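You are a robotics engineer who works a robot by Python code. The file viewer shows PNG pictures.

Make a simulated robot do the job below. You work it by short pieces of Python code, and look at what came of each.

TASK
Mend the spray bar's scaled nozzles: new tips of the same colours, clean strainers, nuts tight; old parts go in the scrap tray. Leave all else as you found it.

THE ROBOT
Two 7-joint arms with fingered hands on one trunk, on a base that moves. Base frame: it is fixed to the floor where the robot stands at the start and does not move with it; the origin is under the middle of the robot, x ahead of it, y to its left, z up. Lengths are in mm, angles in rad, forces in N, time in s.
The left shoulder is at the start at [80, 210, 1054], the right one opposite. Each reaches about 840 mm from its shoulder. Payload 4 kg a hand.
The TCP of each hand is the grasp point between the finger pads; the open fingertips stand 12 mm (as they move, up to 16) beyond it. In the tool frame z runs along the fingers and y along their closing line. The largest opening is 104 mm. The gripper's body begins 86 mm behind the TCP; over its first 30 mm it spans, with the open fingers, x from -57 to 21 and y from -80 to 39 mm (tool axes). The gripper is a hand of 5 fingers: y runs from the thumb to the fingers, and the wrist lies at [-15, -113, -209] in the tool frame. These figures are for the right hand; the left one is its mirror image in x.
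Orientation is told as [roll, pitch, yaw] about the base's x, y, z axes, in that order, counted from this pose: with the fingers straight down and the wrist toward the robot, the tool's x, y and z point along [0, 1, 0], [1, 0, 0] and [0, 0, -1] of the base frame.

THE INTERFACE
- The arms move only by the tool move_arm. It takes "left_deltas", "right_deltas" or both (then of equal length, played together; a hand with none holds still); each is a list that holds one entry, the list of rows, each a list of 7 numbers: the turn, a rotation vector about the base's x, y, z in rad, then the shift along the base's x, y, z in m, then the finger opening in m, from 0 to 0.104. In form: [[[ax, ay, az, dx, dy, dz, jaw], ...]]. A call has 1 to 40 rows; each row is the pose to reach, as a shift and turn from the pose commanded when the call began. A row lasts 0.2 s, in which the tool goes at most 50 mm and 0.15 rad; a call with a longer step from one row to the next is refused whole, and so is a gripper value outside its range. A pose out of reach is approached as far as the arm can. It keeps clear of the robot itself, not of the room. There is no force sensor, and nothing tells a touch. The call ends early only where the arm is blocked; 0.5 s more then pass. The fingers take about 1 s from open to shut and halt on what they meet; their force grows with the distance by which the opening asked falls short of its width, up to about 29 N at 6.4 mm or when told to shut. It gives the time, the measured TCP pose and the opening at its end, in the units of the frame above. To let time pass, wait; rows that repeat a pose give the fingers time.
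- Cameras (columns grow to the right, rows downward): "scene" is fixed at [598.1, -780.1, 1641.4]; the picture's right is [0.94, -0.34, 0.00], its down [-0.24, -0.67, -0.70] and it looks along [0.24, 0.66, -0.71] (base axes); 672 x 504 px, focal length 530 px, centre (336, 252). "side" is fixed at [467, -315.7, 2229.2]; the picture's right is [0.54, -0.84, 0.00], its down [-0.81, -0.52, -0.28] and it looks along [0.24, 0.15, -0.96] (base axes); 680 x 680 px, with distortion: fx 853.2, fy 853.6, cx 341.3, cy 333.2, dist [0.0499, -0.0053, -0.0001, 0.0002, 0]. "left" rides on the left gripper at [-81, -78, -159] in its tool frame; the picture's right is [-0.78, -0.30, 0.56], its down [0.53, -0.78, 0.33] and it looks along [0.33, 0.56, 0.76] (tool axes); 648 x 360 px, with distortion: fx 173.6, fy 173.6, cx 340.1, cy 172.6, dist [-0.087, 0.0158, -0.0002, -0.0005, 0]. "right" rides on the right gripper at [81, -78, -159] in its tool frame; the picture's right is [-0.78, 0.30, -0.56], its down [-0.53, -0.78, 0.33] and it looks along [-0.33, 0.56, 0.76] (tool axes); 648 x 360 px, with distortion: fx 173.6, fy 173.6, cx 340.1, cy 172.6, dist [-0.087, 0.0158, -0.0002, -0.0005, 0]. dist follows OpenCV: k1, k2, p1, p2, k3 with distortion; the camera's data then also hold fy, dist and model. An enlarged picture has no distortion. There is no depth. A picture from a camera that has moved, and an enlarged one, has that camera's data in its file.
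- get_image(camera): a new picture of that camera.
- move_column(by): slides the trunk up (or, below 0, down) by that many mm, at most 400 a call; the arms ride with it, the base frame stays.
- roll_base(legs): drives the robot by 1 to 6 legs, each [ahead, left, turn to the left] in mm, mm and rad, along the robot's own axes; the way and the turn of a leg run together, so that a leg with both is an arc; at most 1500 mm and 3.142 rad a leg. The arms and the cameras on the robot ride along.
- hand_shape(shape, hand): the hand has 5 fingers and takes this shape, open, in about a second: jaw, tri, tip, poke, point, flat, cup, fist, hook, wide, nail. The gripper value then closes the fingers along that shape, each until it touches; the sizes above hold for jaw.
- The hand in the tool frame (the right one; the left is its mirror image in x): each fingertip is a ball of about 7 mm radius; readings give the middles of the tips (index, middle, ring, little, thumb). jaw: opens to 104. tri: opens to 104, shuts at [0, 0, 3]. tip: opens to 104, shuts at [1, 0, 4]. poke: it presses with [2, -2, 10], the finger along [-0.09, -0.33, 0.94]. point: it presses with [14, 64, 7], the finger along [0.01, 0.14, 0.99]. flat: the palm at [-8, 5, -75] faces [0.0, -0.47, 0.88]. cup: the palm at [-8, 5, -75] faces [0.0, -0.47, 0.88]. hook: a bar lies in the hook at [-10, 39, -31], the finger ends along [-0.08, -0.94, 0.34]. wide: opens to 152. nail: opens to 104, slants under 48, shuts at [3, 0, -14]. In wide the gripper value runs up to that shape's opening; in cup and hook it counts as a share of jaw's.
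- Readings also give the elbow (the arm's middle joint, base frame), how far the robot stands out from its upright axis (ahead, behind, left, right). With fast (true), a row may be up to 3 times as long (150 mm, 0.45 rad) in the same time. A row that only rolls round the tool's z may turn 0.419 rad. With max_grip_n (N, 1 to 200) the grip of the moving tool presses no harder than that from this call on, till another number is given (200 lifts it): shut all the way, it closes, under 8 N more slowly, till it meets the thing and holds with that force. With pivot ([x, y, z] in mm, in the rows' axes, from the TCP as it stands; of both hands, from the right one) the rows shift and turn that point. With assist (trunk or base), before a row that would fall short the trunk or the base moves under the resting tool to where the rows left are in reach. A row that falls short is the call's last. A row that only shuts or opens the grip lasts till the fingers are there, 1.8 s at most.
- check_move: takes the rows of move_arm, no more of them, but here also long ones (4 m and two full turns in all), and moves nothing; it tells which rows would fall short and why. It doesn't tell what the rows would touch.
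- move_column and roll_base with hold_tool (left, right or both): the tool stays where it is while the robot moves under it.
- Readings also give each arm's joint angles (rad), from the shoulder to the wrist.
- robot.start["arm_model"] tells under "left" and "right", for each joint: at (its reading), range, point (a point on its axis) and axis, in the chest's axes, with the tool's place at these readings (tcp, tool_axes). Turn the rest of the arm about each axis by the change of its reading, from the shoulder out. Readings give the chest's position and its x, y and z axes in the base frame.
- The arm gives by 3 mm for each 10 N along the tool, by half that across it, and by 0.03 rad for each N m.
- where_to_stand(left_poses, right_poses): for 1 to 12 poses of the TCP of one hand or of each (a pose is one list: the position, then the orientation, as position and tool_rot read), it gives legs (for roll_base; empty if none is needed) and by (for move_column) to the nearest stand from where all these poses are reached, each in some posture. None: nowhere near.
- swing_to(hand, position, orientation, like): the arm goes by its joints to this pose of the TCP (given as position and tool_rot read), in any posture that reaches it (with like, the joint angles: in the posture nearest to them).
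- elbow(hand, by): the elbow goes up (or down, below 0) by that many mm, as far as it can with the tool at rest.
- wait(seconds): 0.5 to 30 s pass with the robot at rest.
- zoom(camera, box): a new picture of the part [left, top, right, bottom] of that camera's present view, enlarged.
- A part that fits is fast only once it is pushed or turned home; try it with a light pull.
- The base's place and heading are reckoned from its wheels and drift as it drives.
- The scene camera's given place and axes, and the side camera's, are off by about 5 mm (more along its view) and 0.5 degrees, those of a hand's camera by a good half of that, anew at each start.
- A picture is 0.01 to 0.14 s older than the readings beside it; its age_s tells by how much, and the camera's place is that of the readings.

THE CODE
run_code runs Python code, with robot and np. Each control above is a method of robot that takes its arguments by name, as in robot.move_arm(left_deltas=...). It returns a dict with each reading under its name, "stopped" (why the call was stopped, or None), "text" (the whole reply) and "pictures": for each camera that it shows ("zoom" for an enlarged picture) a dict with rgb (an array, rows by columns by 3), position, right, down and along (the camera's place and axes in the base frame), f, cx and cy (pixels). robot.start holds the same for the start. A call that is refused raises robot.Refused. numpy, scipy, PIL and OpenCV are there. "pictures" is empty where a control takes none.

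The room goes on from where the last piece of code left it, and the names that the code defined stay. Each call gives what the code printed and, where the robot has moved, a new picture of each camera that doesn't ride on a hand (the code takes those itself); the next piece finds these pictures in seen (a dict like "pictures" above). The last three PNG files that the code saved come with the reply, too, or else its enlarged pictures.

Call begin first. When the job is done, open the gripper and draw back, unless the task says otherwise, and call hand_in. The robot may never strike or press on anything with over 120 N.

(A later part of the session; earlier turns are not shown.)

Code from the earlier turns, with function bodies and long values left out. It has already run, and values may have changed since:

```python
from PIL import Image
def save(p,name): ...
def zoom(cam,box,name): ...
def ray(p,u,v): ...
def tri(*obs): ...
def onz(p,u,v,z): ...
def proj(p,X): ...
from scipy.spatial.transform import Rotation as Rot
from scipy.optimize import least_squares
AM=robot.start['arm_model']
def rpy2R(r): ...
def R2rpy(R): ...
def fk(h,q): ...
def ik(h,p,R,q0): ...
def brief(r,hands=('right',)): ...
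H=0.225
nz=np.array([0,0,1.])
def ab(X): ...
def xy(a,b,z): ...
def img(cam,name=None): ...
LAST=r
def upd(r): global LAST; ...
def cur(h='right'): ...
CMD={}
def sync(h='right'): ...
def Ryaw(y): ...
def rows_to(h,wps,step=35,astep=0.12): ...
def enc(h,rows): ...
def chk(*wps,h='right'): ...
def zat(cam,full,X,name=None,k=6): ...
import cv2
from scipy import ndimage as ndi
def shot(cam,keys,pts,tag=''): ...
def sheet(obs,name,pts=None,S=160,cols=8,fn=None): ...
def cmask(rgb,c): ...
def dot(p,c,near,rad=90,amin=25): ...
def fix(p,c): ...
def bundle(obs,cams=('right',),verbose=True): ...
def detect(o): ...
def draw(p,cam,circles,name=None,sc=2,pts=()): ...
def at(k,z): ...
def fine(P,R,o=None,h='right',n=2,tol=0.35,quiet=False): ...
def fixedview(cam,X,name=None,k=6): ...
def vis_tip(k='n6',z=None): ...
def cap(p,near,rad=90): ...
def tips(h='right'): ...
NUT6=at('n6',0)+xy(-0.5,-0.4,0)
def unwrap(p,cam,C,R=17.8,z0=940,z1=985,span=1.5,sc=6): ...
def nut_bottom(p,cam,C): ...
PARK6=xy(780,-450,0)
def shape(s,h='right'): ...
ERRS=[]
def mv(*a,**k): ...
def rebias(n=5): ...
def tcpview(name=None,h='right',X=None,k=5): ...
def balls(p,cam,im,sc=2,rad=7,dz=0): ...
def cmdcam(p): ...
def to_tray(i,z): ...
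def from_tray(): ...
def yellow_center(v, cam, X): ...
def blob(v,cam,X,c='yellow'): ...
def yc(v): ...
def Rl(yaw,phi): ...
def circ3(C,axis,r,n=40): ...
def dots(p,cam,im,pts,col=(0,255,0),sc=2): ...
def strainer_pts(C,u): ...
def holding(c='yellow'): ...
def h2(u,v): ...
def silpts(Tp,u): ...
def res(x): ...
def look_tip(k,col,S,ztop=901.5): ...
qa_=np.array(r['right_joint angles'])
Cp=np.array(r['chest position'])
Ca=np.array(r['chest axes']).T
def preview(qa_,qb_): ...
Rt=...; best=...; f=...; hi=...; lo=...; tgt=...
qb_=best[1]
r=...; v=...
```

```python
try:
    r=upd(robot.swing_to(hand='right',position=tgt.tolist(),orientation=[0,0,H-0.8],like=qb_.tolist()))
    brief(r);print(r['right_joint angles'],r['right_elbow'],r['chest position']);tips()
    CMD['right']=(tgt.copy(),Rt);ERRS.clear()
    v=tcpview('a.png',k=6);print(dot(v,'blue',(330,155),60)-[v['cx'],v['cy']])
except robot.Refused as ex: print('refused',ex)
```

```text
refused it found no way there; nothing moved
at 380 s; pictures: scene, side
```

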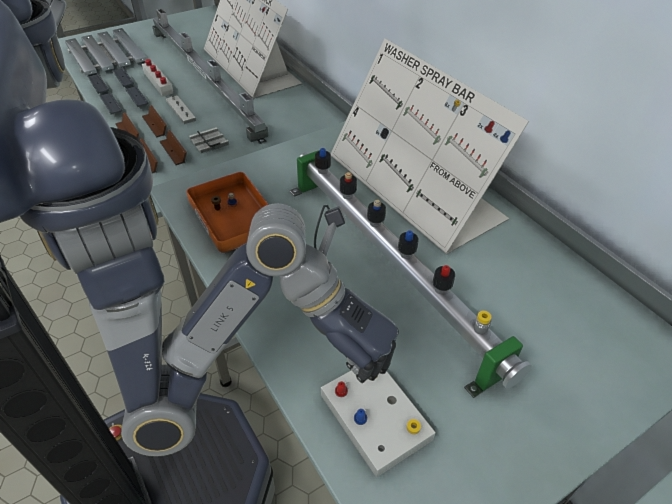

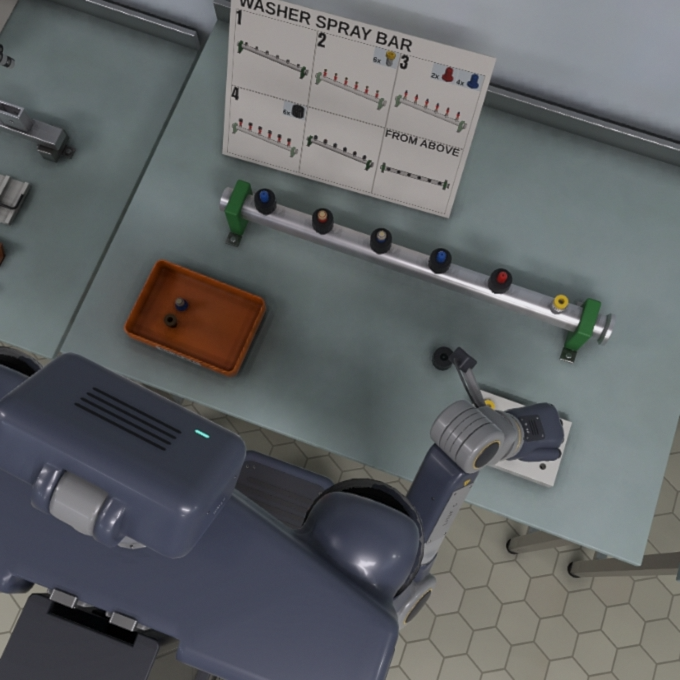

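```python
done=False
for like in ([0.5,0.4,-0.14,2.3,-0.17,-1.85,0.5],[0.9,0.5,-0.54,2.3,-0.1,-1.8,0.55],[0.1,0.4,0.26,2.3,-0.17,-1.8,0.55]):
    qb_=np.array(like);P,Q,_=fk('right',qb_);P=Cp+Ca@P;Q=Ca@Q
    zs=[(Cp+Ca@fk('right',qa_+(qb_-qa_)*t)[0])[2] for t in np.linspace(0,1,11)]
    print(like,ab(P),np.round(R2rpy(Q),2).tolist(),min(zs))
    try:
        r=upd(robot.swing_to(hand='right',position=P.tolist(),orientation=R2rpy(Q).tolist(),like=like))
        brief(r);print(r['right_joint angles'],r['right_elbow'],r['chest position']);tips()
        CMD['right']=(P.copy(),Q);ERRS.clear();done=True
        v=tcpview('a.png',k=6);print(dot(v,'blue',(330,155),60)-[v['cx'],v['cy']]);break
    except robot.Refused as ex: print('refused',ex)
```

```text
[0.5, 0.4, -0.14, 2.3, -0.17, -1.85, 0.5] [ 766.8 -568.4 1094.7] [0.26, -0.19, -0.68] 971.1474859081696
refused it found no way there; nothing moved
[0.9, 0.5, -0.54, 2.3, -0.1, -1.8, 0.55] [ 769.6 -601.2 1122.1] [0.18, -0.33, -0.65] 973.7611290051683
refused it found no way there; nothing moved
[0.1, 0.4, 0.26, 2.3, -0.17, -1.8, 0.55] [ 788.  -534.7 1100.2] [0.44, -0.13, -0.71] 974.0160613281835
t=384.9 stopped=None | right p=[886.8, -345.4, 1099.7] rot=[0.438, -0.134, -0.701] open=2.8
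[-0.799, 1.222, 1.445, 2.314, -0.667, -1.372, -0.365] [642.0, -60.2, 1167.9] [388.5, -124.5, 1272.6]
tips [[1.0, 9.9, 5.3], [-9.6, -3.2, -53.3], [-0.4, -12.9, 3.0]] open 2.8
[-20.5 174.7]
at 385 s; pictures: scene, side, a.png
```

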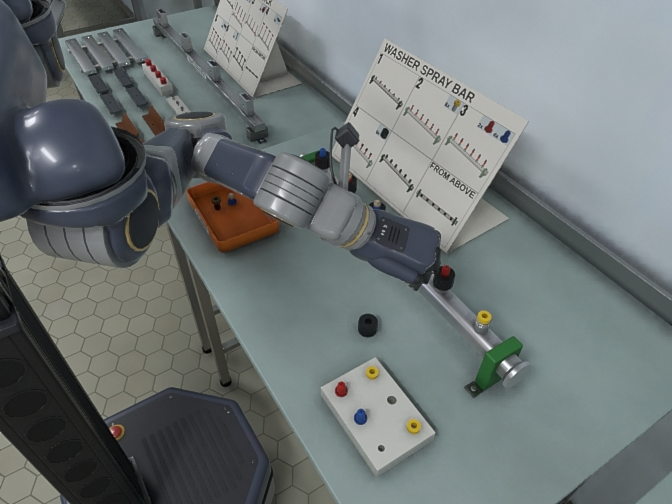

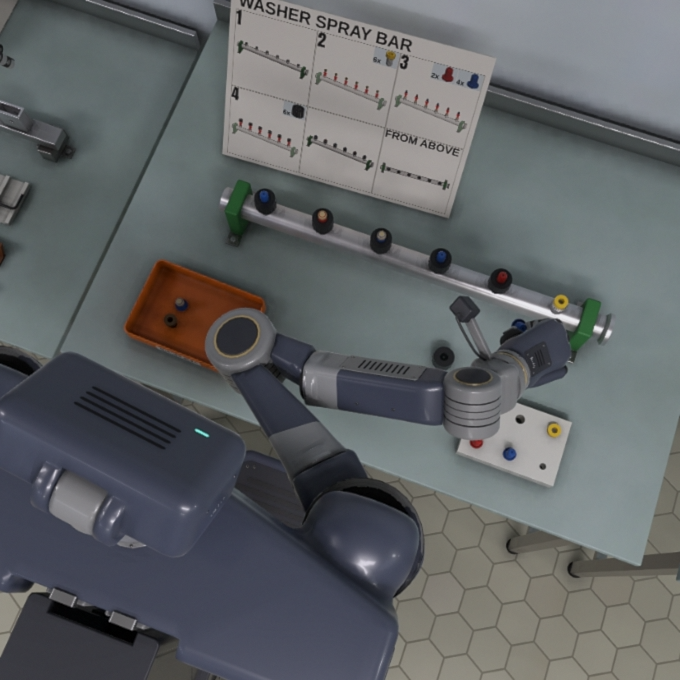

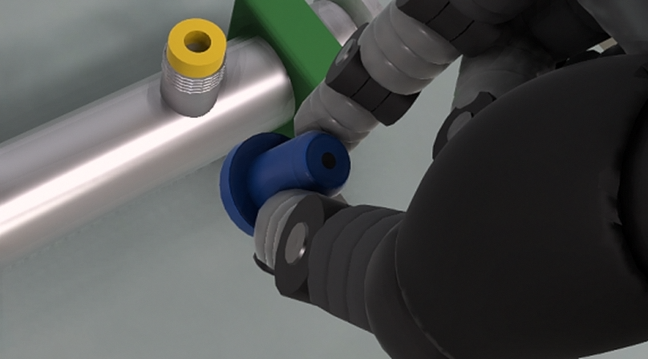

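```python
wps=[(xy(860,-570,1070),H-0.7),(NUT6+1060*nz,H-0.5)]
rows=rows_to('right',wps,step=15,astep=0.08);t=robot.check_move(right_deltas=enc('right',rows))['text'];print(t)
if t.startswith('every'):
    r=mv(*wps,step=15,astep=0.08);print(r['right_joint angles'],ab(np.array(r['right_elbow'])))
    r=upd(robot.elbow(hand='right',by=-200));print(r['right_joint angles'],ab(np.array(r['right_elbow'])),ab(cur()[0]-CMD['right'][0]));tips()
```

```text
every row is in reach
right fingertips at the last pose, as now bent (base frame): [[1020.0, -378.0, 1055.0], [1005.0, -384.0, 1113.0], [998.0, -399.0, 1121.0], [993.0, -410.0, 1127.0], [998.0, -373.0, 1057.0]]
t=387.6 right abz=[ 902.1 -591.9 1059.4] yaw-H=-0.501 open=2.8 err=[ 1.3  0.4 -0.6] erot=[-2.8 -3.  -1. ] elb_z=1172
[-0.408, 1.257, 1.258, 1.614, -0.89, -1.337, -0.592] [ 680.1 -285.6 1171.5]
[0.138, 0.778, 0.297, 1.614, -0.255, -1.7, -0.042] [ 625.3 -440.4 1046.1] [ 0.8  0.1 -0.5]
tips [[1.0, 9.9, 5.3], [-9.6, -3.2, -53.3], [-0.4, -12.9, 3.0]] open 2.8
at 389 s; pictures: scene, side
```

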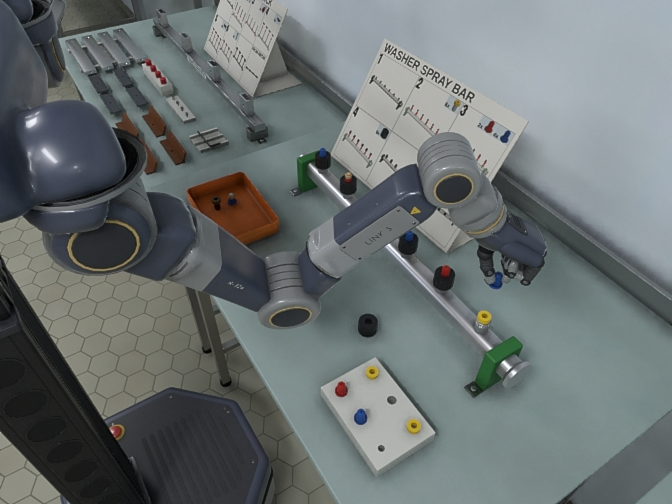

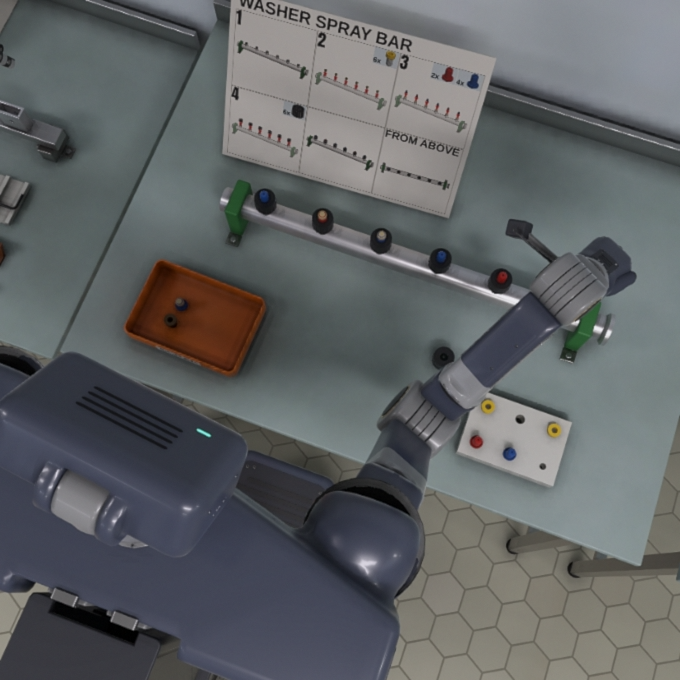

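```python
def posture(): print(LAST['right_joint angles'],'elbow',ab(np.array(LAST['right_elbow'])),'chest z',LAST['chest position'][2])
for y in (-0.1,0.4):
    mv((None,H+y),astep=0.08);posture()
if LAST['right_joint angles'][2]<-0.1:
    upd(robot.elbow(hand='right',by=130));posture()
tips()
```

```text
t=390.7 right abz=[ 902.5 -592.  1059.7] yaw-H=-0.096 open=2.8 err=[ 1.7  0.3 -0.3] erot=[-0.9  1.1  4. ] elb_z=1050
[0.234, 0.808, 0.325, 1.567, 0.024, -1.751, -0.428] elbow [ 623.4 -462.9 1050.2] chest z 1273.4
t=392.5 right abz=[ 902.8 -591.9 1059.8] yaw-H=0.398 open=2.8 err=[ 2.   0.4 -0.2] erot=[ 0.1  2.2 -2. ] elb_z=1073
[0.354, 0.901, 0.321, 1.381, 0.297, -1.874, -0.86] elbow [ 642.8 -490.8 1072.6] chest z 1273.4
tips [[1.0, 9.9, 5.3], [-9.6, -3.2, -53.3], [-0.4, -12.9, 3.0]] open 2.8
at 392 s; pictures: scene, side
```

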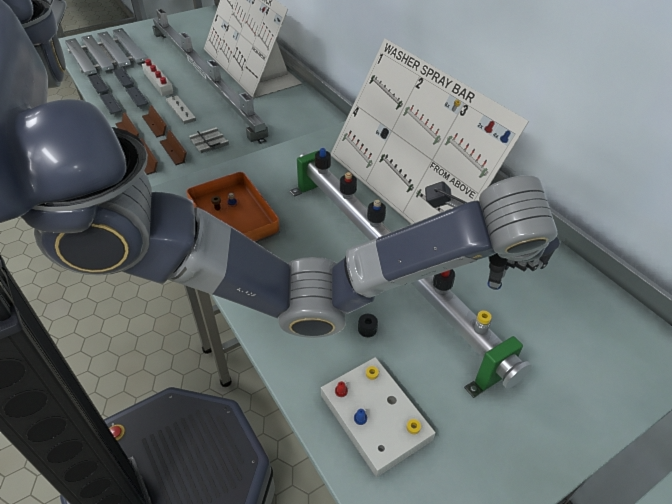

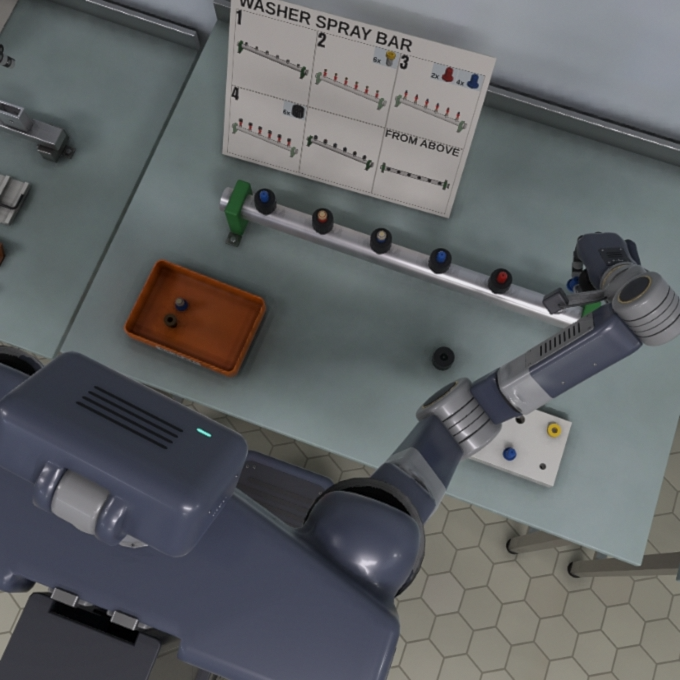

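```python
qa_=np.array(LAST['right_joint angles']);Cp=np.array(LAST['chest position']);Ca=np.array(LAST['chest axes']).T
tgt,Rt=CMD['right'];q0=np.array([1.15,1.25,-1.2,1.38,1.4,-1.3,-0.3])
s=least_squares(f,q0,bounds=(lo+.05,hi-.05),max_nfev=60);qb_=s.x;print(np.round(qb_,2).tolist());preview(qa_,qb_)
try:
    r=upd(robot.swing_to(hand='right',position=tgt.tolist(),orientation=R2rpy(Rt).tolist(),like=qb_.tolist()))
    brief(r);posture();tips();ERRS.clear()
    v=tcpview('a.png',k=6);print(dot(v,'blue',(330,155),60)-[v['cx'],v['cy']])
except robot.Refused as ex: print('refused',ex)
```

```text
[1.18, 1.26, -1.18, 1.36, 1.38, -1.26, -0.34]
0.0 [ 897.6 -590.1 1062.7] elbow [ 639.6 -488.6 1072.7] tool z [ 0. -0. -1.]
0.17 [ 926.3 -594.5 1108.9] elbow [ 635.2 -526.4 1085.6] tool z [ 0.1 -0.1 -1. ]
0.33 [ 943.2 -590.5 1138.8] elbow [ 624.1 -564.2 1100.1] tool z [ 0.2 -0.1 -1. ]
0.5 [ 949.6 -583.2 1147.6] elbow [ 606.5 -600.5 1116.3] tool z [ 0.2 -0.1 -1. ]
0.67 [ 945.4 -578.5 1134.8] elbow [ 582.5 -633.6 1134.2] tool z [ 0.2 -0.1 -1. ]
0.83 [ 929.7 -580.9 1103.6] elbow [ 553.  -662.4 1153.6] tool z [ 0.1 -0.1 -1. ]
1.0 [ 900.8 -592.3 1060. ] elbow [ 519.  -685.5 1174.3] tool z [ 0.  0. -1.]
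t=395.5 stopped=None | right p=[1011.5, -377.1, 1059.2] rot=[0.0, -0.001, 0.628] open=4.3
[1.189, 1.262, -1.185, 1.381, 1.384, -1.251, -0.335] elbow [ 518.7 -689.  1176.1] chest z 1271.2
tips [[1.0, 9.9, 5.3], [-7.9, -3.0, -53.1], [1.1, -12.5, 3.2]] open 4.3
[-18.1 171. ]
at 396 s; pictures: scene, side, a.png
```

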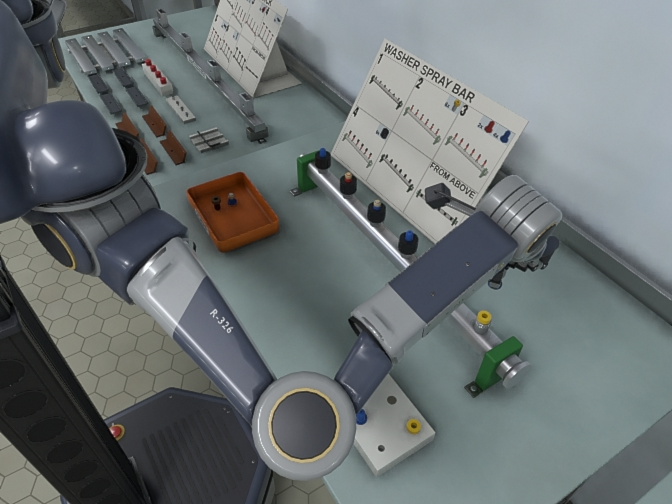

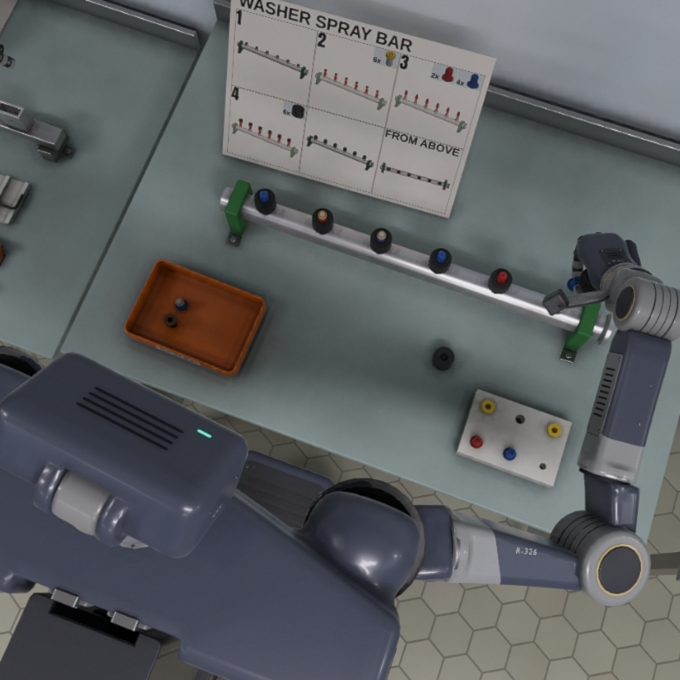

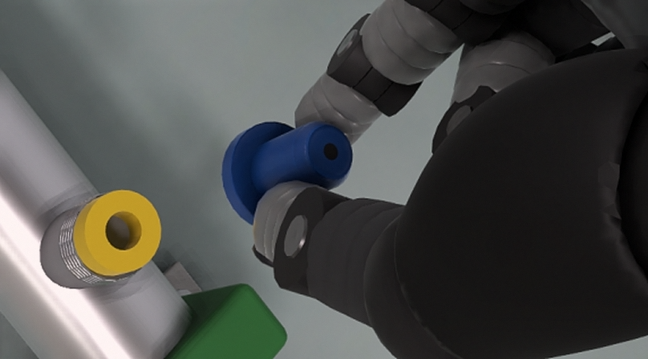

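```python
mv((NUT6+1040*nz,H-0.2),astep=0.08);mv((NUT6+1020*nz,H-0.4),astep=0.08);mv((NUT6+1008*nz,None),step=6);mv((NUT6+998*nz,None),step=5);tips();posture()
v=tcpview('a.png',X=NUT6+980*nz,k=7);w=fixedview('scene',at('n6',980),'b.png',k=9)
```

```text
t=397.5 right abz=[ 900.7 -591.4 1039.5] yaw-H=-0.203 open=4.3 err=[-0.2  1.  -0.5] erot=[-5.7  2.2 -3. ] elb_z=1163
t=398.5 right abz=[ 900.4 -591.1 1019.3] yaw-H=-0.397 open=4.3 err=[-0.4  1.2 -0.7] erot=[3.5 0.7 3. ] elb_z=1156
t=399.5 right abz=[ 901.4 -592.3 1008.6] yaw-H=-0.397 open=4.3 err=[ 0.5 -0.   0.6] erot=[1.7 1.5 3. ] elb_z=1147
t=400.2 right abz=[ 901.4 -594.3  997. ] yaw-H=-0.394 open=4.3 err=[ 0.6 -2.  -1. ] erot=[2.2 0.1 6. ] elb_z=1141
tips [[1.0, 9.9, 5.3], [-7.9, -3.0, -53.1], [1.1, -12.5, 3.2]] open 4.3
[1.164, 1.136, -1.367, 1.583, 0.702, -1.274, 0.75] elbow [ 516.1 -677.6 1140.8] chest z 1272.5
at 400 s; pictures: scene, side, a.png, b.png
```

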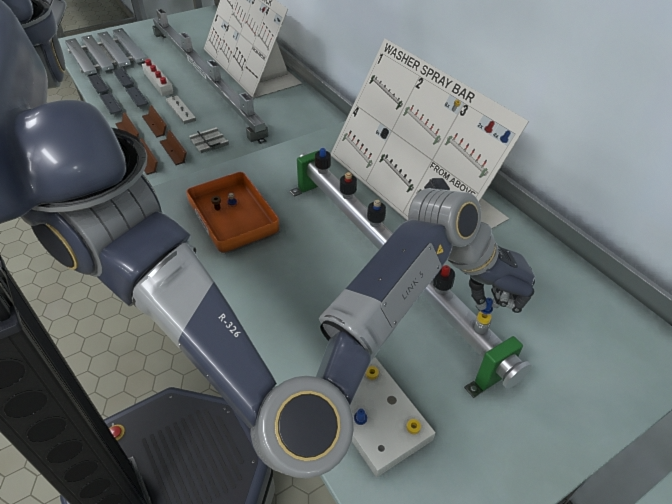

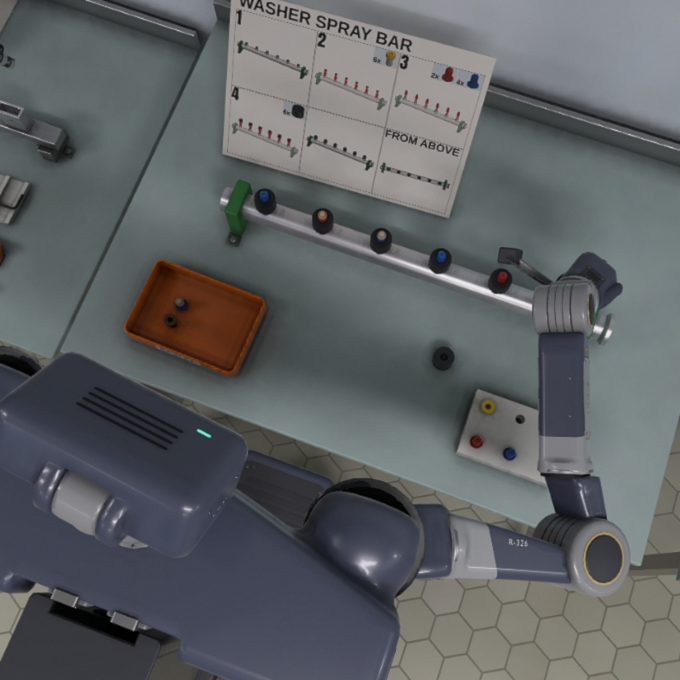

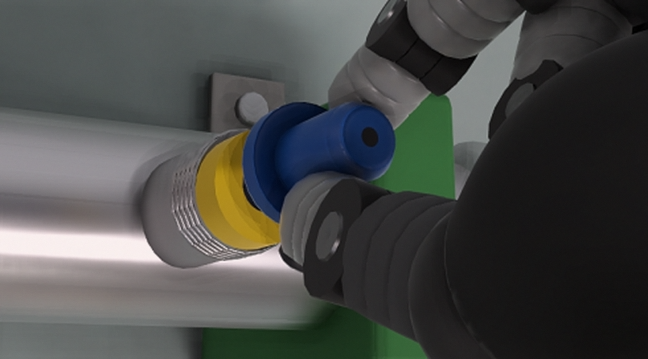

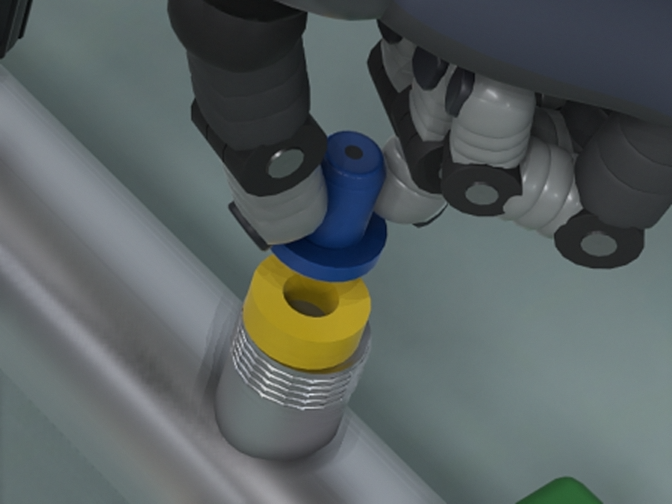

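```python
def tip_pts(Tp,u): return circ3(Tp,u,5,16)+circ3(Tp-19.7*u,u,10.4)+circ3(Tp-23.3*u,u,10.4)
def edge_fit(views,model,x0,scale,iters=(5,3,2)):
    """views: list of (pic, cam, mask); model(x)-> list of 3D circles (arrays). Fits the convex outline of the circles to the mask's outline."""
    from scipy.spatial import ConvexHull
    from matplotlib.path import Path
def outline(p,c,X,cam):
    q=fix(p,cam);m=ndi.binary_fill_holes(ndi.binary_opening(cmask(p['rgb'],c),iterations=1));L,n=ndi.label(m)
    u=proj(q,X);ds=[np.linalg.norm(np.array(ndi.center_of_mass(L==i))[::-1]-u) if (L==i).sum()>400 else 1e9 for i in range(1,n+1)]
    m=(L==(np.argmin(ds)+1)).astype(np.uint8)
    c_=max(cv2.findContours(m,cv2.RETR_EXTERNAL,cv2.CHAIN_APPROX_NONE)[0],key=len)[:,0,:].astype(float)
    return q,c_[::2]
def projN(q,X):
    d=np.asarray(X)-q['position'];z=d@q['along'];return np.c_[q['cx']+q['f']*(d@q['right'])/z,q['cy']+q['f']*(d@q['down'])/z]
def sdist(q,solids,pts):
    # signed pixel distance of pts to the union of convex solids (each a 3D point cloud)
    out=[]
    for S_ in solids:
        P=projN(q,S_).astype(np.float32);hull=P[cv2.convexHull(P,returnPoints=False)[:,0]].astype(float)
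        hull=projN(q,np.asarray(S_))[cv2.convexHull(P,returnPoints=False)[:,0]]
        e=np.roll(hull,-1,0)-hull;n=np.c_[e[:,1],-e[:,0]];n/=np.linalg.norm(n,axis=1)[:,None]+1e-12
        if ((hull.mean(0)-hull[0])@n[0])>0: n=-n
        out.append((pts@n.T-(hull*n).sum(1)).max(1))
    return np.min(out,0)+0.5
def asym(d): # inside points may be occlusion edges
    return np.where(d<0,-np.sqrt(np.log1p((d/1.0)**2))*0.6*np.exp(-0*d),d)
def robust(d): 
    di=np.minimum(-np.minimum(d,0),50)
    return np.where(d<0,-1.5*np.tanh(di/1.5)*0.7,2.5*np.tanh(np.maximum(d,0)/8)*3.2)
def collar_solid(Tp,u=nz): return [np.array(circ3(Tp,u,10.3)+circ3(Tp-8*u,u,10.3))]
def tip_solid(Tp,u): return [np.array(circ3(Tp,u,5)+circ3(Tp-2.5*u,u,6.4)+circ3(Tp-20*u,u,6.4)),np.array(circ3(Tp-19.7*u,u,10.4)+circ3(Tp-23.3*u,u,10.4))]
def uv_(x): u=xy(x[0]/30,x[1]/30,1);return u/np.linalg.norm(u)
def fit_collar(q,pts,X0):
    s=least_squares(lambda x:robust(sdist(q,collar_solid(X0+xy(x[0],x[1],0)),pts)),[0.,0.],diff_step=None,x_scale=1,method='trf');return X0+xy(*s.x,0)
def align_tip(v,w,S0,col,wcam='scene',names=('a.png','b.png')):
    c=cmdcam(v)
    qw,pw=outline(w,'yellow',S0,wcam);Sw=fit_collar(qw,pw,S0)
    qh,ph=outline(c,'yellow',S0,'right');Sh=fit_collar(qh,ph,Sw)
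    c['position']=c['position']+(Sw-Sh);print('collar',ab(Sw),'hand-cam shift',ab(Sw-Sh))
    P=CMD['right'][0]+(Sw-Sh)+7*nz
    qh,ph=outline(c,col,P-10*nz,'right');qw,pw=outline(w,col,P-10*nz,wcam)
    d1=dot(v,col,proj(qh,P),60,amin=15);d2=dot(w,col,proj(qw,P),60,amin=15)
    if d1 is not None and d2 is not None:
        P,e=tri((qh,*d1),(qw,*d2));print('orifice',ab(P),e)
    def res(x):
        Tp=P+xy(*x[:3]);u=uv_(x[3:]);So=tip_solid(Tp,u)
        r_=[robust(sdist(qh,So,ph)),robust(sdist(qw,So,pw))]
        if d1 is not None: r_.append(4*(proj(qh,Tp)-d1))
        if d2 is not None: r_.append(4*(proj(qw,Tp)-d2))
        return np.concatenate(r_)
    s=least_squares(res,np.zeros(5));Tp=P+xy(*s.x[:3]);u=uv_(s.x[3:])
    off=Tp-26*u-Sw;print('lean %',ab(u)[:2]*100,'spigot - hole',ab(off),'flange gap',(Tp-23.3*u-Sw)[2])
    ims=[]
    for p_,cam in ((c,'right'),(w,wcam)):
        im=draw(p_,cam,[(Sw,10.3,(255,0,255)),(Sw-8*nz,10.3,(255,0,255)),(Sw,4.8,(255,0,255))]);dots(p_,cam,im,tip_pts(Tp,u))
        cu,cv_=(proj(fix(p_,cam),(Tp+Sw)/2)*2).astype(int);im=np.pad(im,((300,300),(300,300),(0,0)));ims.append(im[cv_:cv_+600,cu:cu+600])
    Image.fromarray(np.hstack(ims)).save(names[0])
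    return off,u,(Tp-23.3*u-Sw)[2]
off,u,gap=align_tip(v,w,NUT6+967.3*nz,'blue')
```

```text
collar [ 899.8 -592.3  967.3] hand-cam shift [-0.7 -1.   0. ]
orifice [ 900.7 -590.3 1005.7] [np.float64(0.07746811333612523), np.float64(0.07746811333606961)]
lean % [2.  0.3] spigot - hole [ 0.4  2.  12.4] flange gap 15.052247877070613
at 400 s; pictures: a.png
```

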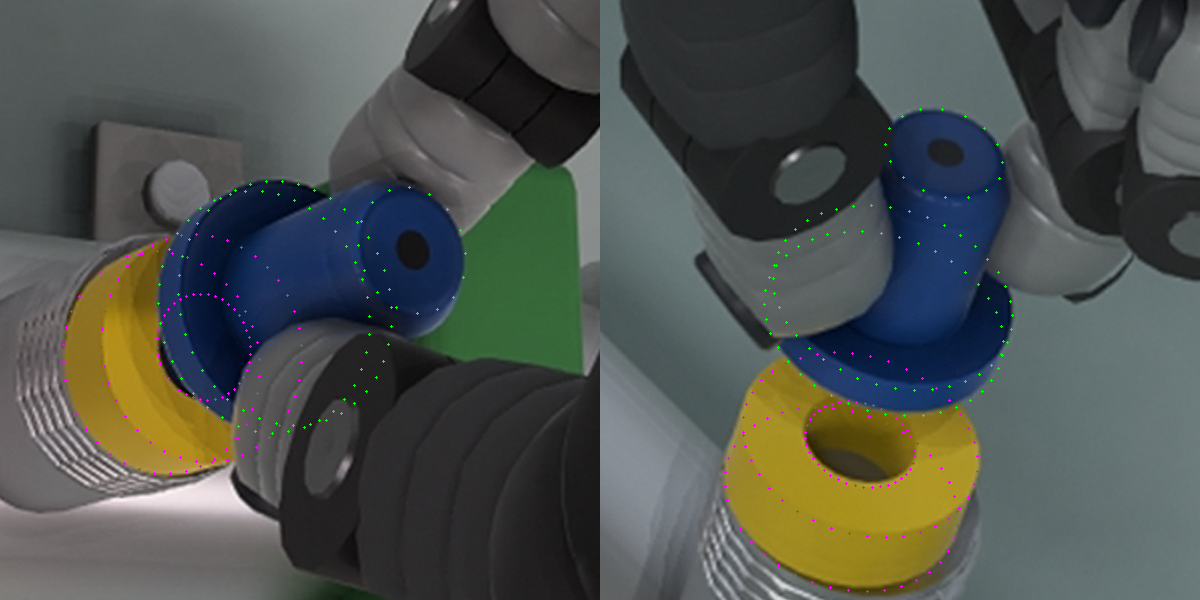

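```python
P=CMD['right'][0]-off*[1,1,0]
mv((P,None));mv((P-(gap-8)*nz,None),step=3)
v=tcpview(X=NUT6+976*nz,k=7);w=fixedview('scene',at('n6',976),k=9)
off,u,gap=align_tip(v,w,NUT6+967.3*nz,'blue')
```

```text
t=400.7 right abz=[ 901.6 -594.   996.3] yaw-H=-0.394 open=4.3 err=[ 1.1  0.3 -1.7] erot=[2.2 0.1 6. ] elb_z=1146
t=401.6 right abz=[ 900.6 -594.2  990.5] yaw-H=-0.394 open=4.3 err=[ 0.2  0.1 -0.4] erot=[2.2 0.1 6. ] elb_z=1137
collar [ 899.1 -592.7  967.3] hand-cam shift [-2.  -1.9  0. ]
orifice [ 899.  -592.8  999.4] [np.float64(0.2723548304448582), np.float64(0.2723548304449685)]
lean % [2.5 0.7] spigot - hole [-0.7 -0.3  6.1] flange gap 8.756153811164381
at 402 s; pictures: scene, side, a.png
```

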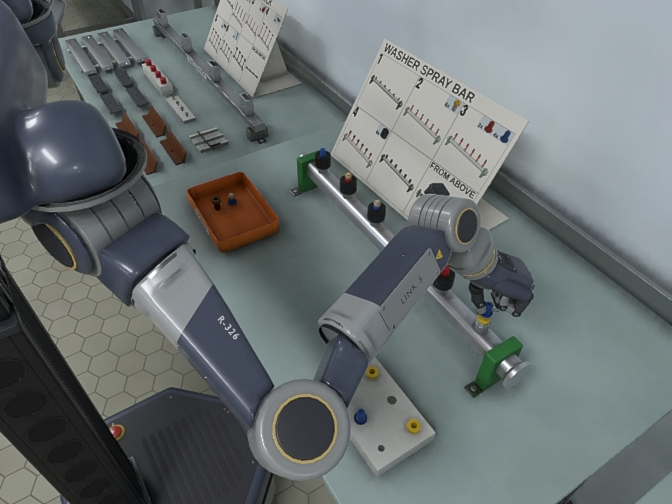

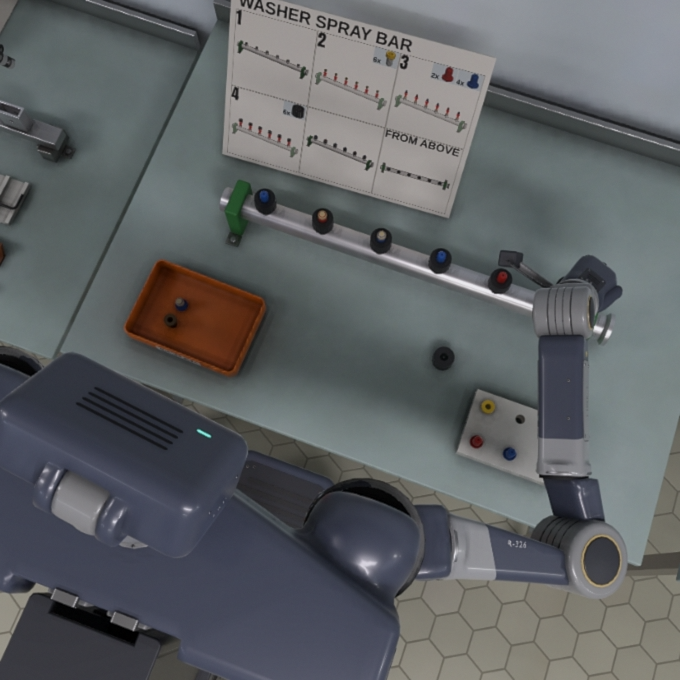

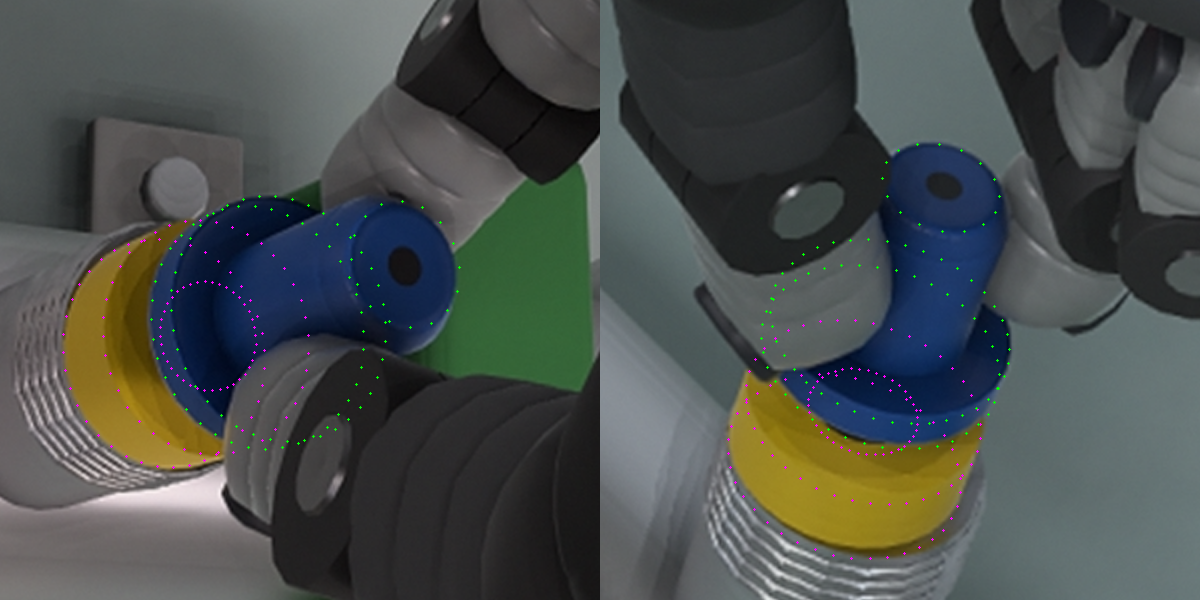

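```python
P=CMD['right'][0]+xy(0.4,0.1,0)
mv((P-8.3*nz,None),step=1.5);tips()
v=tcpview(X=NUT6+976*nz,k=7);w=fixedview('scene',at('n6',976),k=9)
Image.fromarray(np.hstack([v['rgb'][:,100:550],w['rgb'][70:70+v['rgb'].shape[0],100:550]])).save('a.png')
qs=fix(w,'scene');print(ab(onz(qs,*dot(w,'blue',proj(qs,NUT6+990.5*nz),60,amin=15),990.6)))
```

```text
t=403.1 right abz=[ 901.2 -594.   981.3] yaw-H=-0.396 open=4.3 err=[ 0.3  0.2 -1.3] erot=[3. 2. 4.] elb_z=1135
tips [[1.0, 9.9, 5.3], [-7.9, -3.0, -53.1], [1.1, -12.5, 3.2]] open 4.3
[ 901.2 -592.2  990.6]
at 403 s; pictures: scene, side, a.png
```

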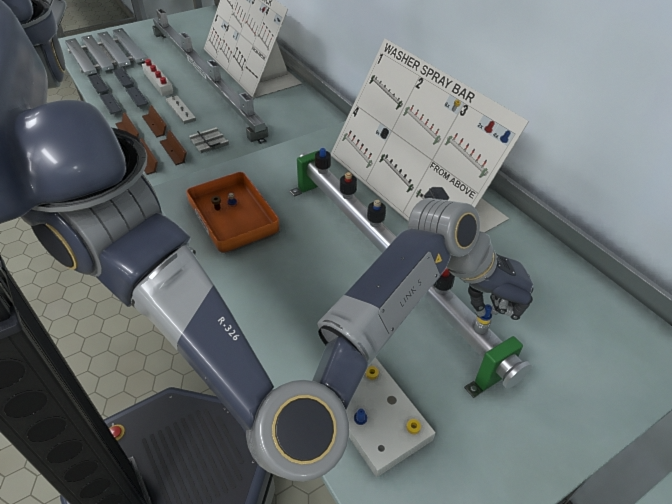

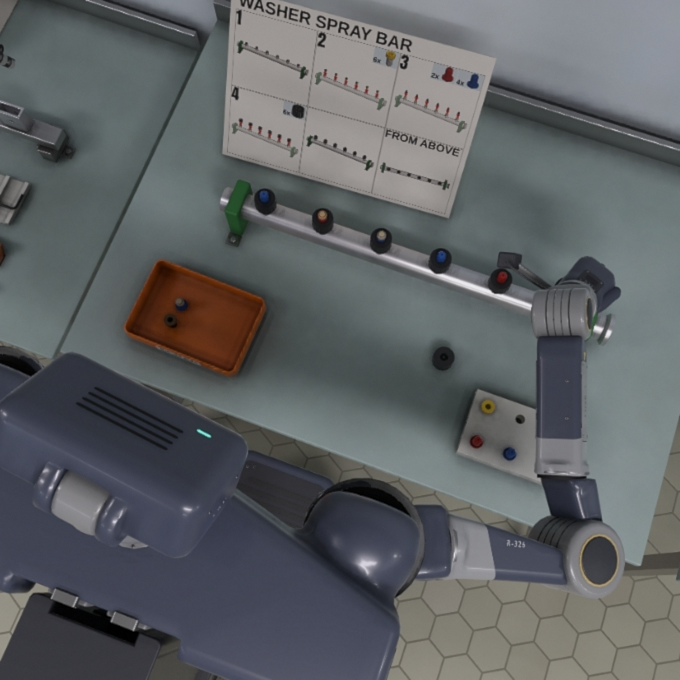

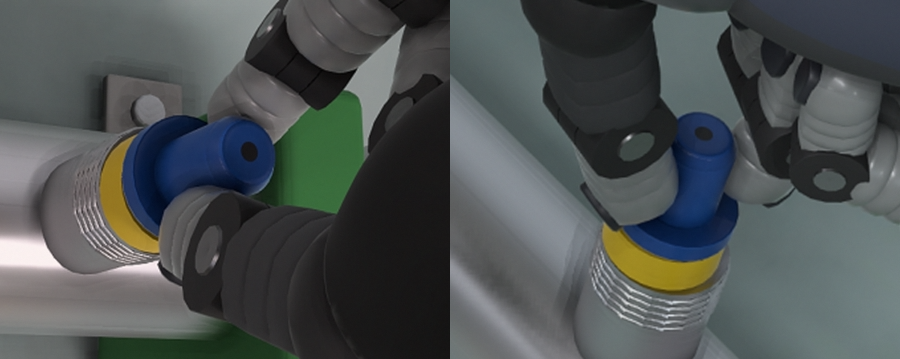

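```python
mv((None,None,32));mv((CMD['right'][0]+60*nz,None),step=10)
w=fixedview('scene',at('n6',976),k=9);qs=fix(w,'scene');print(ab(onz(qs,*dot(w,'blue',proj(qs,NUT6+990.5*nz),60,amin=15),990.6)));save(w,'a.png')
mv((PARK6+1040*nz,H-0.4));shape('tri');mv((PARK6+960*nz,H-0.4,58));mv((PARK6+905*nz,None),step=15);posture()
def dark_outline(p,cam,X,thr=None):
    q=fix(p,cam);g=ndi.gaussian_filter(p['rgb'].astype(float).mean(2),0.6)
    m=ndi.binary_fill_holes(ndi.binary_opening(g<(thr or 70),iterations=2));L,n=ndi.label(m)
    u=proj(q,X).round().astype(int);m=(L==L[u[1],u[0]]).astype(np.uint8)
    c_=max(cv2.findContours(m,cv2.RETR_EXTERNAL,cv2.CHAIN_APPROX_NONE)[0],key=len)[:,0,:].astype(float)
    return q,c_[::2]
def nut_solid(Tp,u=nz): return [np.array(circ3(Tp,u,17.3)+circ3(Tp-26*u,u,17.6))]
def find_nut(X0,name='b.png'):
    v=tcpview(X=X0-10*nz,k=5);c=cmdcam(v);q,pts=dark_outline(c,'right',X0-3*nz)
    s=least_squares(lambda x:sdist(q,nut_solid(X0+xy(*x,0)),pts),[0.,0.],loss='cauchy',f_scale=1.5);X=X0+xy(*s.x,0)
    draw(c,'right',[(X,17.3),(X,7.3),(X-26*nz,17.6)],name);print('nut at',ab(X));return X
Xn=find_nut(PARK6+881.4*nz)
```

```text
t=404.5 right abz=[ 900.8 -594.2  982.1] yaw-H=-0.396 open=34.6 err=[-0.   0.  -0.5] erot=[4.9 1.2 4. ] elb_z=1135
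t=406.1 right abz=[ 901.7 -593.7 1043.3] yaw-H=-0.396 open=34.7 err=[0.8 0.5 0.7] erot=[4.9 1.2 4. ] elb_z=1166
[ 900.6 -591.6  990.6]
t=407.9 right abz=[ 779.8 -448.7 1039.2] yaw-H=-0.395 open=34.7 err=[-0.2  1.3 -0.8] erot=[2.2 0.1 5. ] elb_z=1138
[[7.0, 55.9, 2.3], [-8.9, 53.8, 3.0], [-24.6, -6.6, -55.0], [-37.4, -9.5, -61.7], [0.3, -59.5, 1.8]] 94.5
t=409.9 right abz=[ 780.7 -448.6  959.3] yaw-H=-0.395 open=59.6 err=[ 0.7  1.4 -0.7] erot=[2.6 1.1 5. ] elb_z=1111
t=411.1 right abz=[ 779.1 -448.8  903.5] yaw-H=-0.395 open=57.1 err=[-0.9  1.2 -1.5] erot=[2.6 1.1 5. ] elb_z=1097
[1.269, 0.923, -1.915, 2.018, 0.23, -1.395, 1.306] elbow [ 483.8 -657.8 1097.4] chest z 1271.9
nut at [ 778.6 -448.1  881.4]
at 411 s; pictures: scene, side, a.png, b.png
```

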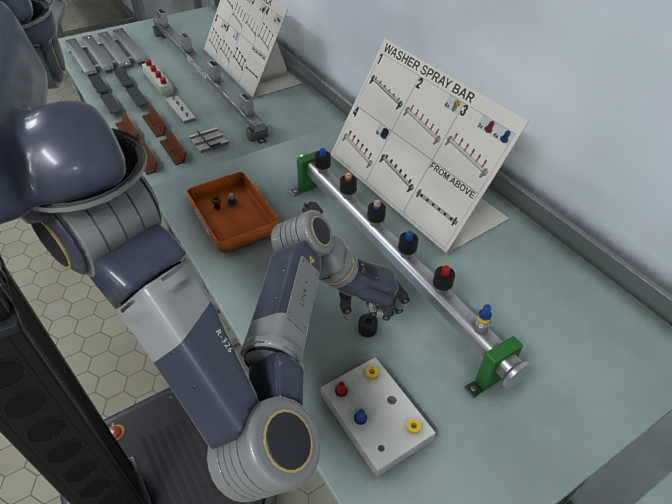

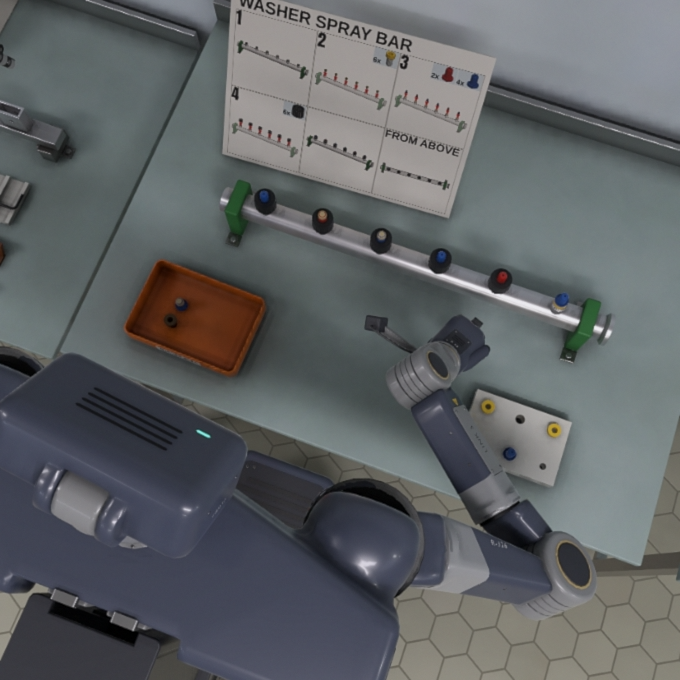

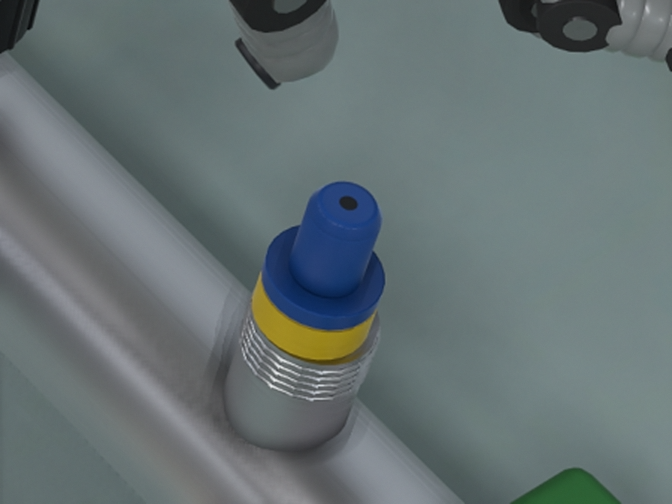

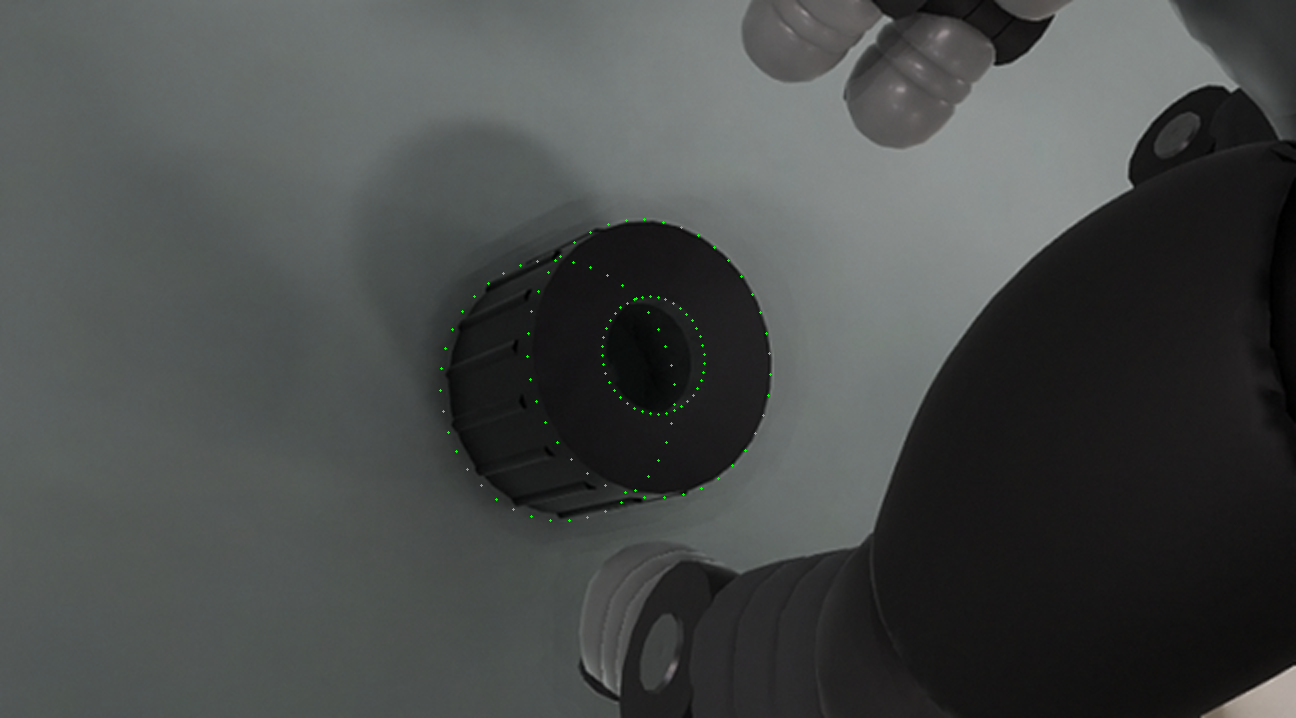

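```python
G=Xn*[1,1,0]+CMD['right'][1]@np.array([0,0.8,0])
mv((G+871.5*nz,None),step=8);mv((None,None,0),max_grip_n=8);tips()
mv((G+900*nz,None),step=6);mv((G+1030*nz,None),(NUT6+1035*nz,H-0.3),step=20);tips()
mv((NUT6+1016*nz,None),step=6);posture()
v=tcpview(X=NUT6+995*nz,k=5);w=fixedview('scene',at('n6',995),k=8)
c=CMD['right'][0]
C=[(c+10*nz,17.3),(c+10*nz,7.3),(c-16*nz,17.5),(NUT6+959*nz,11.5,(255,0,255)),(NUT6+970.8*nz,10.4,(255,0,255))]
draw(cmdcam(v),'right',C,'a.png');draw(w,'scene',C,'b.png')
```

```text
t=412.4 right abz=[ 779.3 -446.9  871.4] yaw-H=-0.395 open=57.1 err=[ 0.   1.5 -0.1] erot=[2.6 1.1 5. ] elb_z=1086
t=414.1 right abz=[ 779.3 -446.9  871.8] yaw-H=-0.395 open=26.7 err=[0.  1.5 0.3] erot=[2.6 1.1 5. ] elb_z=1086
tips [[9.3, 18.4, 4.5], [-7.8, 21.6, 4.1], [-0.2, -23.5, 2.8]] open 26.7
t=415.6 right abz=[ 779.  -449.2  899.6] yaw-H=-0.395 open=24.8 err=[-0.3 -0.8 -0.4] erot=[2.6 1.1 5. ] elb_z=1093
t=419.5 right abz=[ 901.9 -592.4 1034.6] yaw-H=-0.302 open=24.3 err=[ 1.  -0.1 -0.4] erot=[ 2.6 -1.8 -2. ] elb_z=1163
tips [[9.1, 16.6, 4.3], [-9.5, 20.3, 3.7], [0.6, -23.0, 3.1]] open 24.3
t=420.7 right abz=[ 900.6 -592.  1016.9] yaw-H=-0.302 open=24.5 err=[-0.2  0.3  0.9] erot=[ 2.  -3.8 -2. ] elb_z=1155
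[1.185, 1.18, -1.347, 1.593, 0.798, -1.253, 0.644] elbow [ 515.4 -680.9 1154.7] chest z 1273.4
at 421 s; pictures: scene, side, a.png, b.png
```

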